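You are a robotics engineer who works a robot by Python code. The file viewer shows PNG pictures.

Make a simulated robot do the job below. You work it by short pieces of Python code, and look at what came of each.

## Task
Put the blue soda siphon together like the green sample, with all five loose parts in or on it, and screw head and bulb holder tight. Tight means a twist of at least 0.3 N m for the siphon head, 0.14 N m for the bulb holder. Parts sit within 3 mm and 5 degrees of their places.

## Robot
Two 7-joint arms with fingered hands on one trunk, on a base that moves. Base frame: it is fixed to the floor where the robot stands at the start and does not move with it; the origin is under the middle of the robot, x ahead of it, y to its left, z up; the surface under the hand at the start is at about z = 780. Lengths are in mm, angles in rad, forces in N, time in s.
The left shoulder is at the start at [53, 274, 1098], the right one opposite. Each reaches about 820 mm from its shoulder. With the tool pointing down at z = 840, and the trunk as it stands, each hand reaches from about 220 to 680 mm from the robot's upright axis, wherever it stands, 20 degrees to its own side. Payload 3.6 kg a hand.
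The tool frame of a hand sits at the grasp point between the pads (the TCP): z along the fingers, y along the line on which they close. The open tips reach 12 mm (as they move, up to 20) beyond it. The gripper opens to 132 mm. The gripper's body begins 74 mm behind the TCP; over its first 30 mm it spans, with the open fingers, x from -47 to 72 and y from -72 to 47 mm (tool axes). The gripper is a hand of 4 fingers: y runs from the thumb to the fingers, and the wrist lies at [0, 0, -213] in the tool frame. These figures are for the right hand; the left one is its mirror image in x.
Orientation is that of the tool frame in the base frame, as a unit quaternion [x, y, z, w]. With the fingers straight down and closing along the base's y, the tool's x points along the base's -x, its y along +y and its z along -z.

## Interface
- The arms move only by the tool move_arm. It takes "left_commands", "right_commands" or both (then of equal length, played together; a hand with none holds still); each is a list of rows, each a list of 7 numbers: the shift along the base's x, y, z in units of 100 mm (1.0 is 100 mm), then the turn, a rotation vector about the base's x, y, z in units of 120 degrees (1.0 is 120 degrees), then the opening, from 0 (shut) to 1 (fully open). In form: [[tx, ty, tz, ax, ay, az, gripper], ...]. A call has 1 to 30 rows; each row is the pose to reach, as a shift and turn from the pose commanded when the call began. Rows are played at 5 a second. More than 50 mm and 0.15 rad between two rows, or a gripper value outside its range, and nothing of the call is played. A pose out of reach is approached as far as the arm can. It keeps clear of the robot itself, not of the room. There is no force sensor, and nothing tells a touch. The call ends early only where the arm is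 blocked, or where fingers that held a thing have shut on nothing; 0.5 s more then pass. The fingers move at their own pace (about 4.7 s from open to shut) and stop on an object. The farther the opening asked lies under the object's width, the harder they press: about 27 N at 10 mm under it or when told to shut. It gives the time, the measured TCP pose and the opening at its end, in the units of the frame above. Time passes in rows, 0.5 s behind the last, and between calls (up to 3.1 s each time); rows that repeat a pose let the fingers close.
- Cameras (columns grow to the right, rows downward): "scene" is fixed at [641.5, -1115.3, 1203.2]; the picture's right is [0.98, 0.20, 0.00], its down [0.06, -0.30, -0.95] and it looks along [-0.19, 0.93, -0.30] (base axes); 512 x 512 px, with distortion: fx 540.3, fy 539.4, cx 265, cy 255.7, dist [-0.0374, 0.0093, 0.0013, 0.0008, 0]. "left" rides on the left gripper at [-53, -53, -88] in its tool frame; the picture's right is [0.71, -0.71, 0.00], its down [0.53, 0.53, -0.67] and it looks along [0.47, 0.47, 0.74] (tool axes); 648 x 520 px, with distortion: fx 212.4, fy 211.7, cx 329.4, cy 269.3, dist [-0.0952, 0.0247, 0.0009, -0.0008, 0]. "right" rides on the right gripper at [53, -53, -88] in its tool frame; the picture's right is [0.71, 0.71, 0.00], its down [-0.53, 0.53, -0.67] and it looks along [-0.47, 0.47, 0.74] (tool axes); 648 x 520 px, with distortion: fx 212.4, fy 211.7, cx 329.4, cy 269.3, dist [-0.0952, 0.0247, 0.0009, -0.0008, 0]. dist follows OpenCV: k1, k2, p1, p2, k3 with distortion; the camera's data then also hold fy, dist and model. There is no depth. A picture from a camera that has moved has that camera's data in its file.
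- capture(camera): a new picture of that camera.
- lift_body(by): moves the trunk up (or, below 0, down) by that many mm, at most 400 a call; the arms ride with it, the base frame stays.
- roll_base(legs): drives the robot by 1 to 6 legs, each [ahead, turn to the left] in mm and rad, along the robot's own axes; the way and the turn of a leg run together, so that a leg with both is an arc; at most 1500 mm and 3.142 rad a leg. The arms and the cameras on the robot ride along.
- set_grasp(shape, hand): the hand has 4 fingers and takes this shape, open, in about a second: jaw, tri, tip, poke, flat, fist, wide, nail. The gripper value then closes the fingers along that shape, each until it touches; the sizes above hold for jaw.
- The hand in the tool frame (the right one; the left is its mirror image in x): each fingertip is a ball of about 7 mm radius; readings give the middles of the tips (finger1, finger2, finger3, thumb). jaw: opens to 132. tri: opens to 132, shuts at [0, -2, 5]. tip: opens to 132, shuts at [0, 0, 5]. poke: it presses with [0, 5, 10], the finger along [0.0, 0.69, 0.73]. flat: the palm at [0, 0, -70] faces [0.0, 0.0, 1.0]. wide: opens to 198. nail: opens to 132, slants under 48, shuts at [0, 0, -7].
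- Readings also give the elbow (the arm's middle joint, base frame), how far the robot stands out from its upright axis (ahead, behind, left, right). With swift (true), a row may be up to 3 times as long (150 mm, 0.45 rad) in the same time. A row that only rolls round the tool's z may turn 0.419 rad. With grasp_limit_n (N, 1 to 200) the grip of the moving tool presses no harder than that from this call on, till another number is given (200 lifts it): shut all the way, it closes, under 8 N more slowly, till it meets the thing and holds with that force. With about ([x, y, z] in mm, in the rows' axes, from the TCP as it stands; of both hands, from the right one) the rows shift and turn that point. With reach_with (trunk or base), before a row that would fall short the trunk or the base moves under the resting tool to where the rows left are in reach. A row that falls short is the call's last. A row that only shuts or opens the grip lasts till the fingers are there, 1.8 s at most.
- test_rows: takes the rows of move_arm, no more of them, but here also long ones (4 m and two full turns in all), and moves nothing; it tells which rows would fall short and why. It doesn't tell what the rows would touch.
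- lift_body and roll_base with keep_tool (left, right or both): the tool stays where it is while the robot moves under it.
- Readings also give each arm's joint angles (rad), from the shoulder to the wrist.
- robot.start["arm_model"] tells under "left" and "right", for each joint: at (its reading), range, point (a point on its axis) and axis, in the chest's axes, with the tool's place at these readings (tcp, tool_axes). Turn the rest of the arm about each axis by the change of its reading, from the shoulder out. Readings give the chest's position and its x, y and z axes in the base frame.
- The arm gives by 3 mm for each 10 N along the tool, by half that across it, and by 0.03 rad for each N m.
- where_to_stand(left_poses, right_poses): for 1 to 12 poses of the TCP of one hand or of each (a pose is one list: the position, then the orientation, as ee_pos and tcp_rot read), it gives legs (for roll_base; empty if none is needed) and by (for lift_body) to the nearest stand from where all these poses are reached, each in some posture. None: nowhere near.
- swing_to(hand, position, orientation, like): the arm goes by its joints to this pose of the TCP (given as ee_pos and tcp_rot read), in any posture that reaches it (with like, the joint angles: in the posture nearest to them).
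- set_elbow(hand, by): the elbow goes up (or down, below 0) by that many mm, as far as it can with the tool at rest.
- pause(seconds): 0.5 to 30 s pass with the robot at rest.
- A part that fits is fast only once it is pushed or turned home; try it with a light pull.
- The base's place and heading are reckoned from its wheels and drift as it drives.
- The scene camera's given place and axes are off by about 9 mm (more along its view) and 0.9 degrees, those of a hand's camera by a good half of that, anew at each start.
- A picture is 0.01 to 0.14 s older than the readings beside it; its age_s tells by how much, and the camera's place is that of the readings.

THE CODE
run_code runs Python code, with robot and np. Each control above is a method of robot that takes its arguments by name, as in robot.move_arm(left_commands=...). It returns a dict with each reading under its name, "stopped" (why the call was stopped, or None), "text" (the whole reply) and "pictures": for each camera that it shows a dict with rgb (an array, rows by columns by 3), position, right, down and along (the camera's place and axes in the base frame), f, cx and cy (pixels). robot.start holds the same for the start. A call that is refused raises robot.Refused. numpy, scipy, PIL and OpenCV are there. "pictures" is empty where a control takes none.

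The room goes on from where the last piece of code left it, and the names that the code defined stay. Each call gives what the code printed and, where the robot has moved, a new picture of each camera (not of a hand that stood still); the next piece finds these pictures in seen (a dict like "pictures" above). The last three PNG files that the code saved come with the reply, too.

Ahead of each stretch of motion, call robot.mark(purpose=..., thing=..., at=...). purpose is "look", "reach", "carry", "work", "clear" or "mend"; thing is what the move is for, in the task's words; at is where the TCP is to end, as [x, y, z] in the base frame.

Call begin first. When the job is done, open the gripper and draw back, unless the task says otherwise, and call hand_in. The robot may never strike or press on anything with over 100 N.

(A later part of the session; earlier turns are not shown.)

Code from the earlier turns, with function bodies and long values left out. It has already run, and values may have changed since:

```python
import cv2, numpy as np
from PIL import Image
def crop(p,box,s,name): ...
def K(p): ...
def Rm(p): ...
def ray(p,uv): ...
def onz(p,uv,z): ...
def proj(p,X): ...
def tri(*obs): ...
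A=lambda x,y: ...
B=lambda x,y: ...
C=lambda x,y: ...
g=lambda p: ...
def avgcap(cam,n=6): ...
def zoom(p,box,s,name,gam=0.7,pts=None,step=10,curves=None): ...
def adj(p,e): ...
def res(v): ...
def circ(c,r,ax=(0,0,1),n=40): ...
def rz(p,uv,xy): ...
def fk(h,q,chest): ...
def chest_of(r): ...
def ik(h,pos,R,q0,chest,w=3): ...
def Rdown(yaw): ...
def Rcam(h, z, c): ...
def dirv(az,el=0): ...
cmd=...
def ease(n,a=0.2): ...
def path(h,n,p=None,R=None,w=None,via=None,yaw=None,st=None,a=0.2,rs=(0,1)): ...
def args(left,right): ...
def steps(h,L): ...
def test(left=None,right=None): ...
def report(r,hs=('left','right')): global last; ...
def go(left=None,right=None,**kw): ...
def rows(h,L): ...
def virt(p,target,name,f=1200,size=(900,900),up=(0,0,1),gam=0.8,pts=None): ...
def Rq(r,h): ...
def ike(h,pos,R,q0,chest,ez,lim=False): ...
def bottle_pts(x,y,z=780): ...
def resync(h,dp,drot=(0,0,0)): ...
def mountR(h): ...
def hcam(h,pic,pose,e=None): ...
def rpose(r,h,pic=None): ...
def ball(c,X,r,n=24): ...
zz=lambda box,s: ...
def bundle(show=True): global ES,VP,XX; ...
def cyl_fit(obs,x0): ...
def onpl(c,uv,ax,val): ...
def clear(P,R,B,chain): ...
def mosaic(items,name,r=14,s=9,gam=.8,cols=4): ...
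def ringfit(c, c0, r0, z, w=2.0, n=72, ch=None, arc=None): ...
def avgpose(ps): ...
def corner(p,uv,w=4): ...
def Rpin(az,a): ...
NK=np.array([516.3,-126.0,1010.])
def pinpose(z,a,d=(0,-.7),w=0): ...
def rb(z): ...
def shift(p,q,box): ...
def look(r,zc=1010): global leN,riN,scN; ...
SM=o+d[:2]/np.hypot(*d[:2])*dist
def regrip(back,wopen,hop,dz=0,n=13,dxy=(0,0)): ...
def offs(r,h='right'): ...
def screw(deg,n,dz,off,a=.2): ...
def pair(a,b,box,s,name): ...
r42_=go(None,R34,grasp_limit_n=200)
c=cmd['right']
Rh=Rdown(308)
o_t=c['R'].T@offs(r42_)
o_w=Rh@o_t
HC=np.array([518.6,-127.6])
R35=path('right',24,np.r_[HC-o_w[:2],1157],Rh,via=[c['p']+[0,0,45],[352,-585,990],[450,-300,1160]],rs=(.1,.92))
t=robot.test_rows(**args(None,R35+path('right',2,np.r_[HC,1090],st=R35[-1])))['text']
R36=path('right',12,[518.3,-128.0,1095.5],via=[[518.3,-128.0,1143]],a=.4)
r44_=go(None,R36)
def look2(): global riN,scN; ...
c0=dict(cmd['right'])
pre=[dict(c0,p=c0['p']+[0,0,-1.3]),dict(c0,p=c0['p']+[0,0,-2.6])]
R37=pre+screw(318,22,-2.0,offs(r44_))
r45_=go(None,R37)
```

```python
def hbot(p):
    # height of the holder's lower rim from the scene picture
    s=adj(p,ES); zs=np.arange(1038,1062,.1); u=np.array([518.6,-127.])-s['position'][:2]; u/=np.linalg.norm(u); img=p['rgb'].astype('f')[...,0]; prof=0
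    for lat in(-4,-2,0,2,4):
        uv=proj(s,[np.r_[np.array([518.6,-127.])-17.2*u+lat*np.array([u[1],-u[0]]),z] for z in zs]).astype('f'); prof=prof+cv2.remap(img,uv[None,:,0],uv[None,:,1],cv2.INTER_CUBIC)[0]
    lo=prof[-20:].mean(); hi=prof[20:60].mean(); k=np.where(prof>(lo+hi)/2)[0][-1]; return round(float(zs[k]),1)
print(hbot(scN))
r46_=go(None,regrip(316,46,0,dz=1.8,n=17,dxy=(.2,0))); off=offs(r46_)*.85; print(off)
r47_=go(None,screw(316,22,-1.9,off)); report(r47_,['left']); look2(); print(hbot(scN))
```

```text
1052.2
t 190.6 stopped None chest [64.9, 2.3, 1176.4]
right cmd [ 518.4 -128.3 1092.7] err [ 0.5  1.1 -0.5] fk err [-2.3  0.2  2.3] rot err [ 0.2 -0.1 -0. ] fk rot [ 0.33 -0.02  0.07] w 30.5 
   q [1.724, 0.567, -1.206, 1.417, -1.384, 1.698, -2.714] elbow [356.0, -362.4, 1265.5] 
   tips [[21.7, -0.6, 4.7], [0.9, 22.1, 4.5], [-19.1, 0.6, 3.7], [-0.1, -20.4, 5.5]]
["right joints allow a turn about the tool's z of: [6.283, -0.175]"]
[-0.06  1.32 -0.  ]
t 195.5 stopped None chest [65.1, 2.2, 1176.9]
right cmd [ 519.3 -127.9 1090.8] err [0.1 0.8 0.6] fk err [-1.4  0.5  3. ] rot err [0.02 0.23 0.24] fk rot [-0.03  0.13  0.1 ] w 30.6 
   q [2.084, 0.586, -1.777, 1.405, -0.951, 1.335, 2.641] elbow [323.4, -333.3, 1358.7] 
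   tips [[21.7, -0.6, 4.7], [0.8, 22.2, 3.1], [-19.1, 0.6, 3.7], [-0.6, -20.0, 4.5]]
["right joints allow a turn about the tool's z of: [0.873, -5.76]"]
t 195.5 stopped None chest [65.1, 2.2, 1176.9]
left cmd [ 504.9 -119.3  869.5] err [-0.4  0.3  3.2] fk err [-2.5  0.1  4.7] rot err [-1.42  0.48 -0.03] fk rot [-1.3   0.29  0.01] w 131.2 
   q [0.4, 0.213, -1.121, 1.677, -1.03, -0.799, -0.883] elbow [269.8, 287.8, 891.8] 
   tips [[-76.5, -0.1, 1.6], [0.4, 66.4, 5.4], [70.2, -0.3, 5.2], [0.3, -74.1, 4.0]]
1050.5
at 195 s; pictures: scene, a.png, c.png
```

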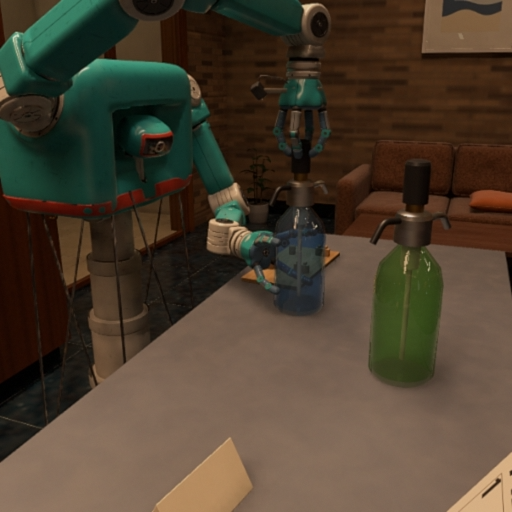

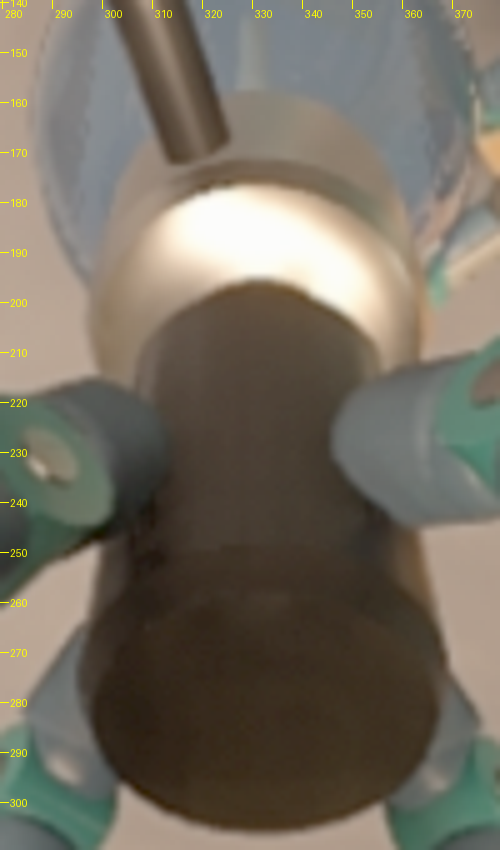

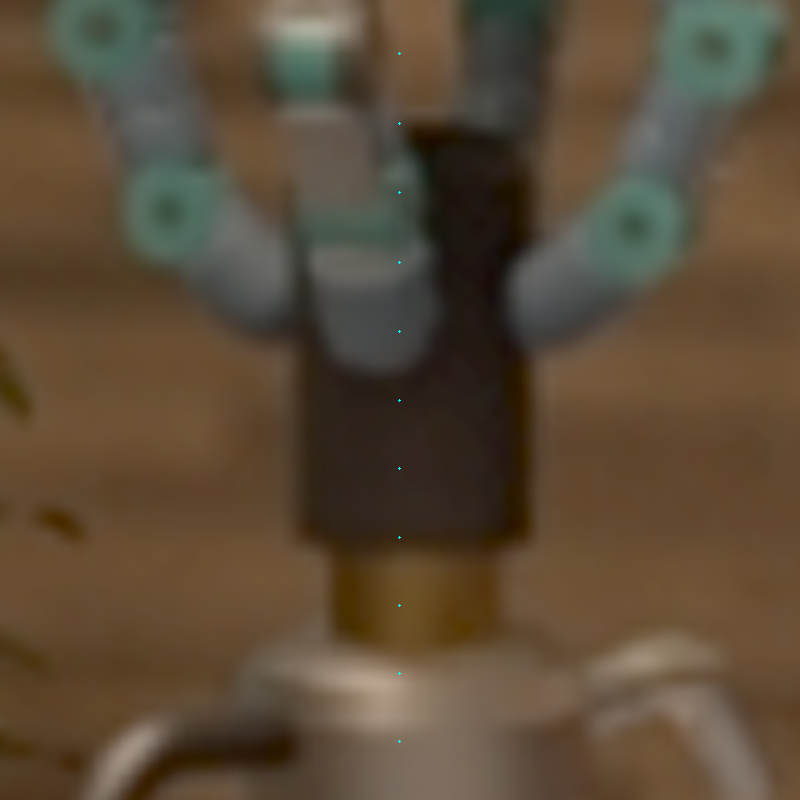

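```python
def toc(): return np.array([518.5,-127.6])-cmd['right']['p'][:2]
r48_=go(None,regrip(316,46,0,dz=.6,n=17,dxy=toc()),grasp_limit_n=13); off=offs(r48_)*.85; print(off)
r49_=go(None,screw(316,24,-1.8,off)); report(r49_,['left']); look2(); print(hbot(scN))
```

```text
t 202.0 stopped None chest [64.8, 2.4, 1176.6]
right cmd [ 518.5 -127.6 1091.4] err [1.2 2.9 0.8] fk err [-1.   0.8  3.8] rot err [ 0.   0.  -0.1] fk rot [ 0.11 -0.07 -0.05] w 31.5 
   q [1.733, 0.562, -1.218, 1.407, -1.379, 1.693, -2.716] elbow [352.4, -360.9, 1265.2] 
   tips [[20.5, -0.3, 5.1], [-0.6, 21.8, 5.4], [-21.6, 0.1, 4.4], [0.8, -21.9, 5.6]]
["right joints allow a turn about the tool's z of: [6.283, -0.175]"]
[ 0.24 -0.4   0.  ]
t 207.3 stopped None chest [64.8, 2.4, 1176.8]
right cmd [ 518.3 -127.9 1089.6] err [-0.2  1.8  0.6] fk err [-1.7  1.5  3.7] rot err [-0.02 -0.23  0.24] fk rot [-0.18 -0.1   0.27] w 31.6 
   q [2.079, 0.588, -1.766, 1.414, -0.965, 1.337, 2.651] elbow [323.3, -336.6, 1357.4] 
   tips [[20.5, -0.3, 5.1], [-0.6, 21.8, 5.4], [-21.9, 0.0, 5.1], [0.8, -21.9, 5.6]]
["right joints allow a turn about the tool's z of: [0.873, -5.76]"]
t 207.3 stopped None chest [64.8, 2.4, 1176.8]
left cmd [ 504.9 -119.3  869.5] err [-0.1 -0.1  3.2] fk err [-2.4 -0.3  5. ] rot err [-1.36  0.5   0.11] fk rot [-1.3   0.47  0.03] w 130.5 
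   q [0.401, 0.211, -1.119, 1.677, -1.023, -0.799, -0.888] elbow [269.8, 287.8, 891.8] 
   tips [[-77.7, 0.0, 2.2], [-0.2, 65.6, 7.2], [70.2, -0.3, 5.2], [0.5, -73.5, 5.2]]
1048.6
at 207 s; pictures: scene, a.png, c.png
```

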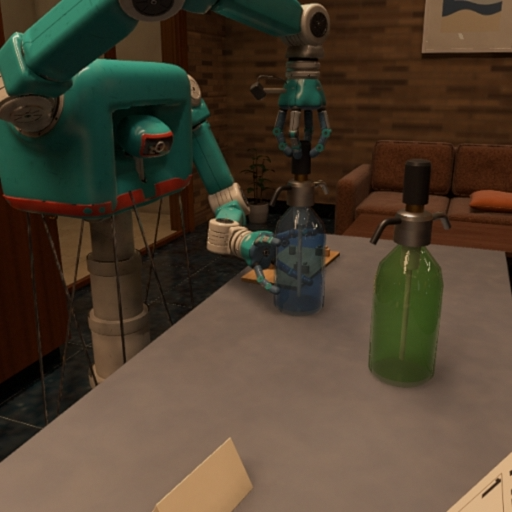

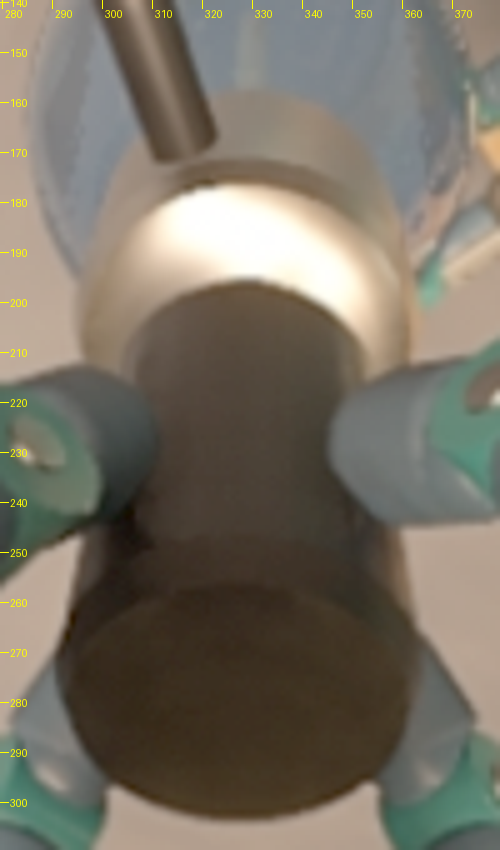

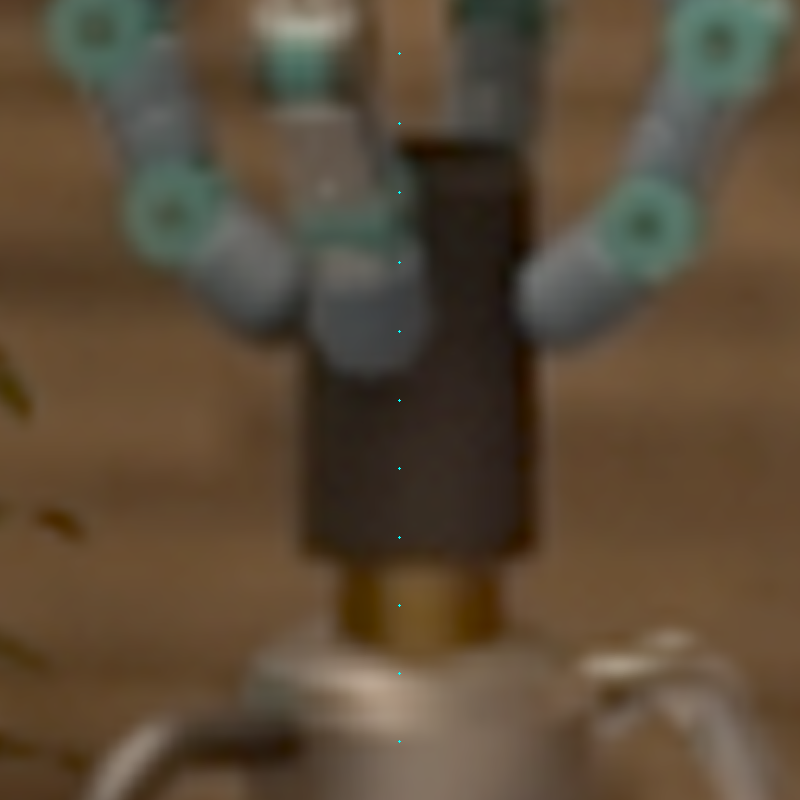

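```python
r50_=go(None,regrip(280,46,0,dz=-.5,n=15,dxy=toc()+[0,-.6])); off=offs(r50_)*.85; print(off); report(r50_,['left']); le50=avgcap('left')
r51_=go(None,screw(170,18,-.9,off)); report(r51_,['left']); look2(); print(hbot(scN)); le51=avgcap('left')
print('left view shift',shift(le50,le51,(310,10,450,140)))
```

```text
t 213.2 stopped None chest [64.8, 2.4, 1176.6]
right cmd [ 518.5 -128.2 1089.1] err [ 0.2  2.2 -0.2] fk err [-0.9  0.6  2.1] rot err [-0.   -0.16  0.  ] fk rot [ 0.08 -0.17 -0.05] w 29.9 
   q [1.749, 0.572, -1.258, 1.415, -1.358, 1.66, -2.091] elbow [351.6, -362.4, 1268.5] 
   tips [[21.8, 0.3, 4.2], [-0.1, 20.2, 4.5], [-22.3, 0.6, 3.2], [0.8, -21.9, 5.6]]
["right joints allow a turn about the tool's z of: [5.76, -0.873]"]
[-0.72 -0.21  0.  ]
t 213.2 stopped None chest [64.8, 2.4, 1176.6]
left cmd [ 504.9 -119.3  869.5] err [-0.3 -0.3  3.3] fk err [-3.  -0.4  3.9] rot err [-1.16  0.44  0.08] fk rot [-1.07  0.48  0.02] w 130.5 
   q [0.401, 0.211, -1.121, 1.677, -1.021, -0.801, -0.892] elbow [269.8, 287.8, 891.8] 
   tips [[-77.7, 0.0, 2.2], [-0.2, 65.6, 7.2], [70.2, -0.3, 5.2], [0.5, -73.5, 5.2]]
t 217.3 stopped None chest [65.1, 2.3, 1176.6]
right cmd [ 517.1 -128.7 1088.2] err [1.  1.4 0.4] fk err [-2.   1.2  3.4] rot err [-0.32 -0.03  0.87] fk rot [-0.27 -0.15  0.97] w 28.8 
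   q [1.901, 0.604, -1.492, 1.428, -1.185, 1.504, 0.819] elbow [340.4, -358.0, 1310.3] 
   tips [[21.0, 0.3, 4.8], [0.1, 19.1, 3.7], [-21.3, -0.6, 5.3], [0.3, -23.4, 5.8]]
["right joints allow a turn about the tool's z of: [2.793, -3.84]"]
t 217.3 stopped None chest [65.1, 2.3, 1176.6]
left cmd [ 504.9 -119.3  869.5] err [0. 0. 3.] fk err [-2.3  0.1  3.9] rot err [-1.34  0.66 -0.97] fk rot [-1.33  0.68 -0.88] w 130.6 
   q [0.405, 0.223, -1.121, 1.682, -1.014, -0.784, -0.883] elbow [272.9, 289.0, 896.6] 
   tips [[-77.7, 0.0, 2.2], [0.5, 66.1, 6.6], [70.2, -0.3, 5.2], [0.5, -73.5, 5.2]]
1047.7
left view shift (array([ 0.53, -6.73], dtype=float32), 0.89)
at 217 s; pictures: scene, right, a.png, c.png
```

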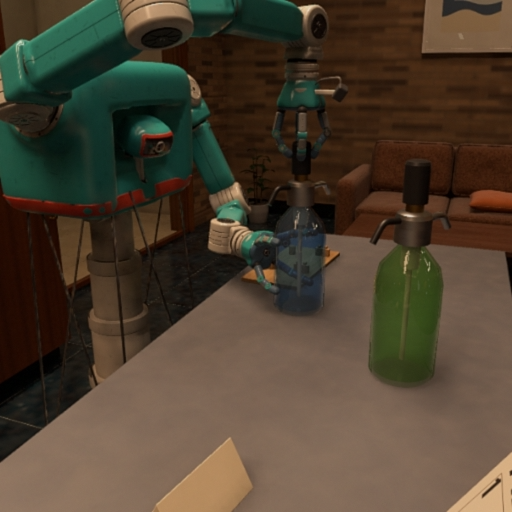

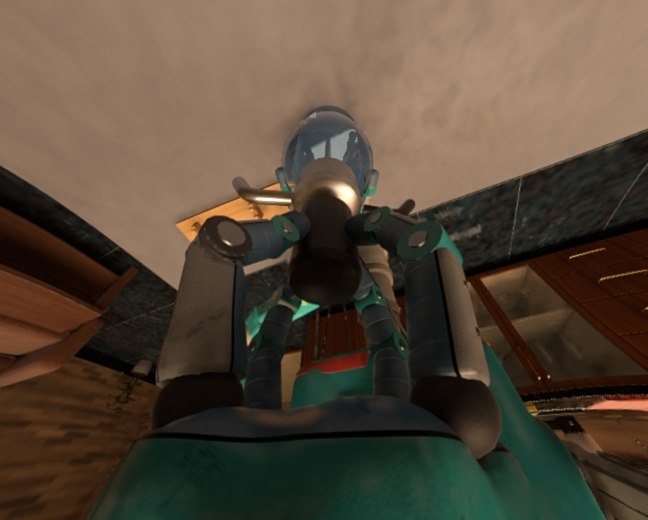

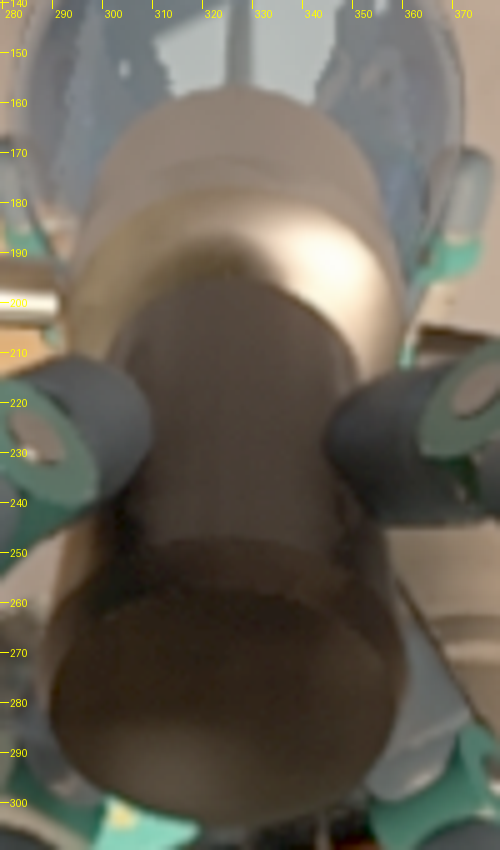

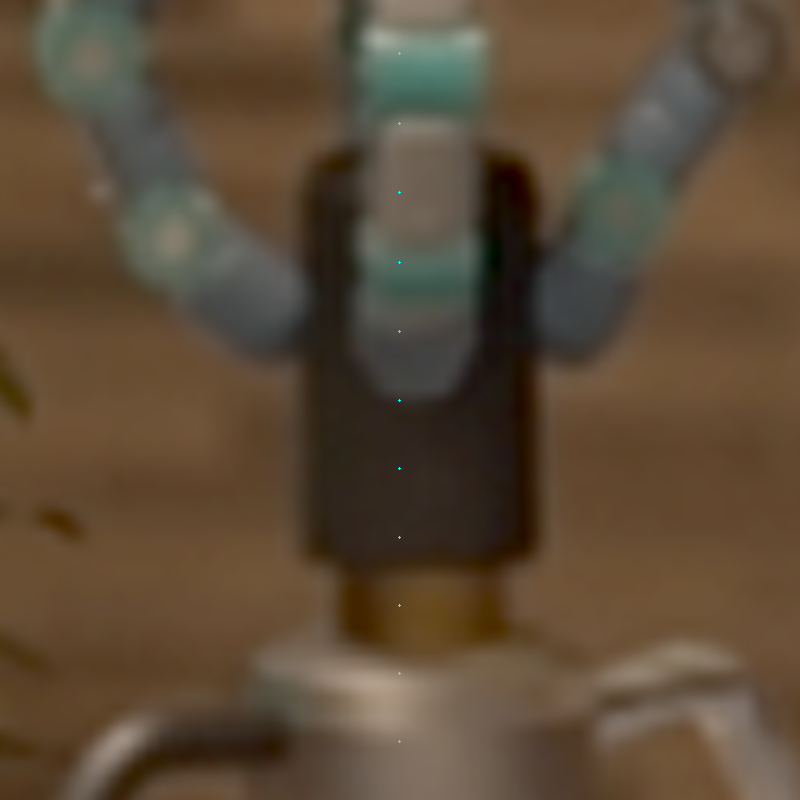

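```python
c=cmd['right']; R38=[dict(c,w=60)]*5; R38+=path('right',11,[420,-235,1165],w=90,via=[c['p']+[0,0,50]],st=R38[-1])
c=cmd['left']; L38=[dict(c)]*2+[dict(c,w=172)]*6; L38+=path('left',9,[440,-73,945],w=172,via=[c['p']-25*dirv(-35)+[0,0,14]],st=L38[-1])
t=robot.test_rows(**args(L38,R38))['text']; print(t)
if t.startswith('every'):
    robot.mark(purpose='clear',thing='blue soda siphon',at=[420,-235,1165])
    r52_=go(L38,R38)
    scF=avgcap('scene',8); leF=avgcap('left'); riF=avgcap('right'); print(hbot(scF))
    s=adj(scF,ES); ims=[]
    for X in([518.6,-127],SM):
        d=np.linalg.norm(np.r_[X,945]-s['position']); virt(s,np.r_[X,945],'t.png',f=2.8*d,size=(450,1000),gam=.6); ims.append(np.array(Image.open('t.png')))
    import os; os.remove('t.png'); Image.fromarray(np.hstack(ims)).save('a.png')
    virt(hcam('left',leF,rpose(r52_,'left')),[518.6,-127,945],'b.png',f=560,size=(500,1000),pts=[[518.6,-127,z] for z in range(780,1111,10)])
```

```text
every row is in reach
left fingertips at the last pose, as now bent (base frame): [[471.0, -27.0, 891.0], [416.0, -113.0, 898.0], [418.0, -117.0, 994.0], [476.0, -34.0, 997.0]]
right fingertips at the last pose, as now bent (base frame): [[425.0, -255.0, 1161.0], [402.0, -237.0, 1162.0], [417.0, -212.0, 1161.0], [444.0, -230.0, 1160.0]]
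t 223.0 stopped None chest [66.7, 2.8, 1176.9]
left cmd [440. -73. 945.] err [ 1.8  1.1 -1.4] fk err [0.4 1.8 1.1] rot err [-0.12  0.    0.1 ] fk rot [-0.21  0.02  0.1 ] w 172.4 
   q [0.311, 0.339, -1.164, 2.133, -0.878, -1.005, -1.201] elbow [248.9, 333.3, 890.3] 
   tips [[-92.4, 0.4, -7.4], [0.1, 92.3, -6.4], [93.4, -0.3, -7.8], [0.0, -92.5, -8.6]]
right cmd [ 420. -235. 1165.] err [ 0.8 -1.2  1.7] fk err [-1.1 -0.7  2.5] rot err [-0.16 -0.01  0.14] fk rot [-0.23 -0.02  0.15] w 87.9 
   q [1.977, 1.079, -1.408, 1.871, -1.052, 1.614, 0.862] elbow [252.6, -468.0, 1353.6] 
   tips [[50.5, 0.0, 4.6], [-0.2, 50.4, 5.4], [-51.7, 0.1, 4.8], [-0.4, -52.5, 4.5]]
["left joints allow a turn about the tool's z of: [3.142, -2.443]", "right joints allow a turn about the tool's z of: [2.793, -4.014]"]
1048.2
at 223 s; pictures: scene, right, left, a.png, b.png
```

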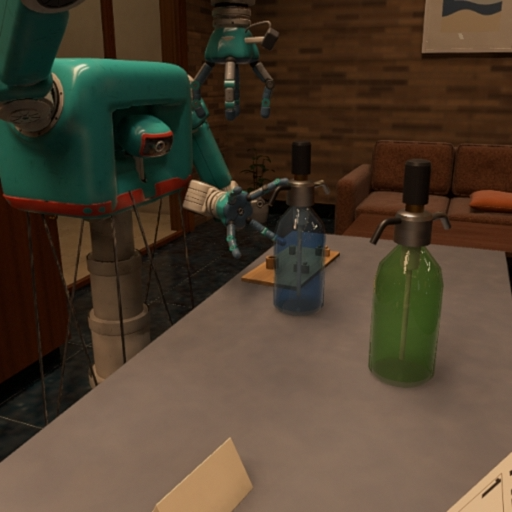

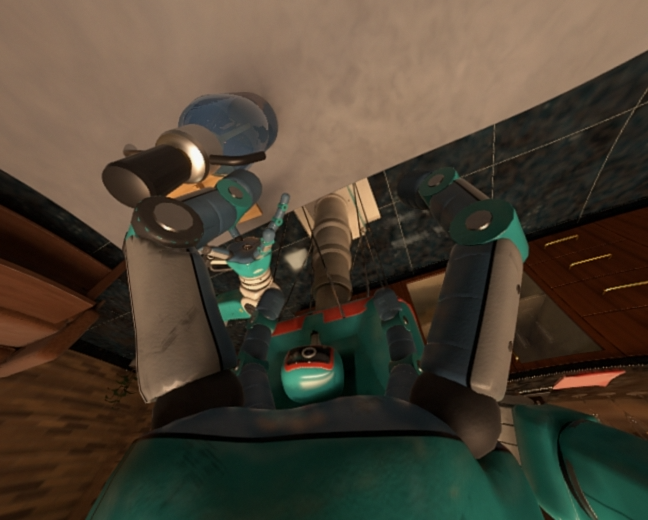

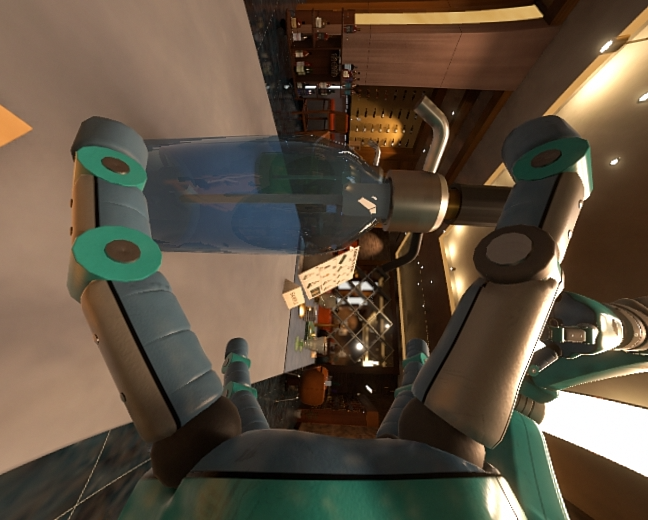

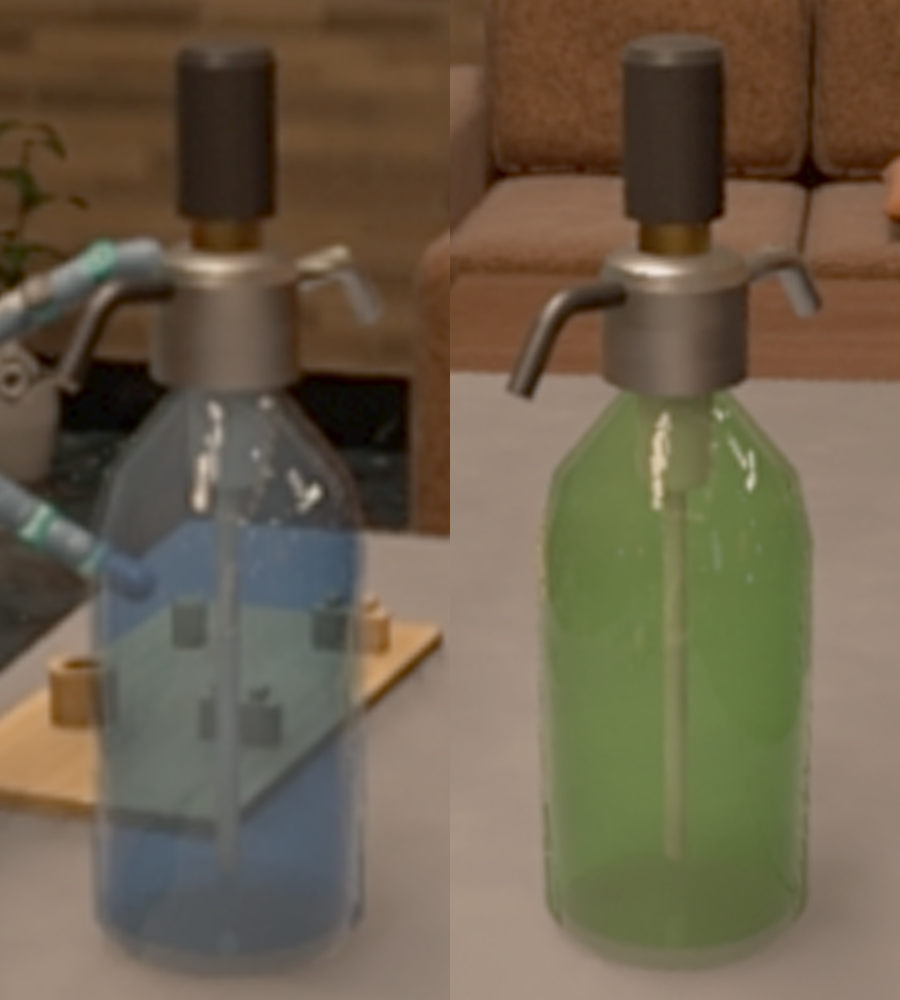

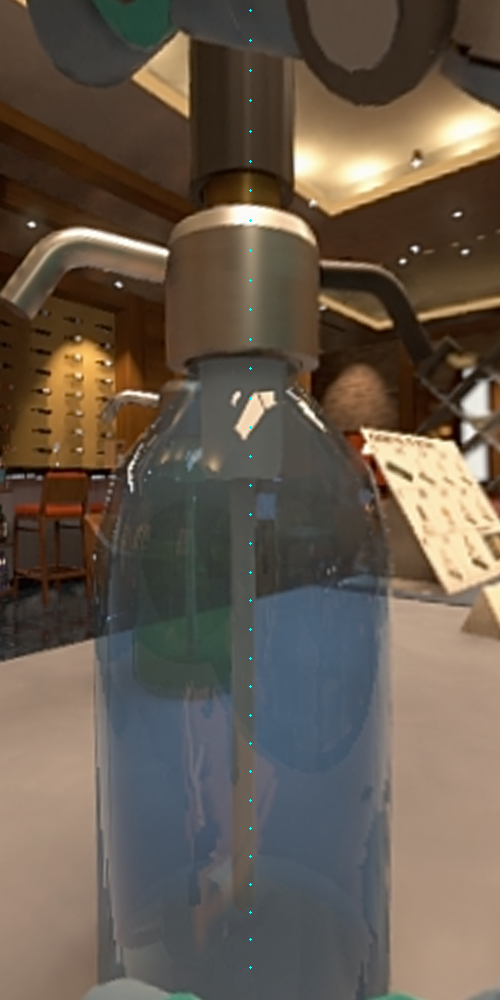

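Request:
hand_in()

```text
Handed in.
```

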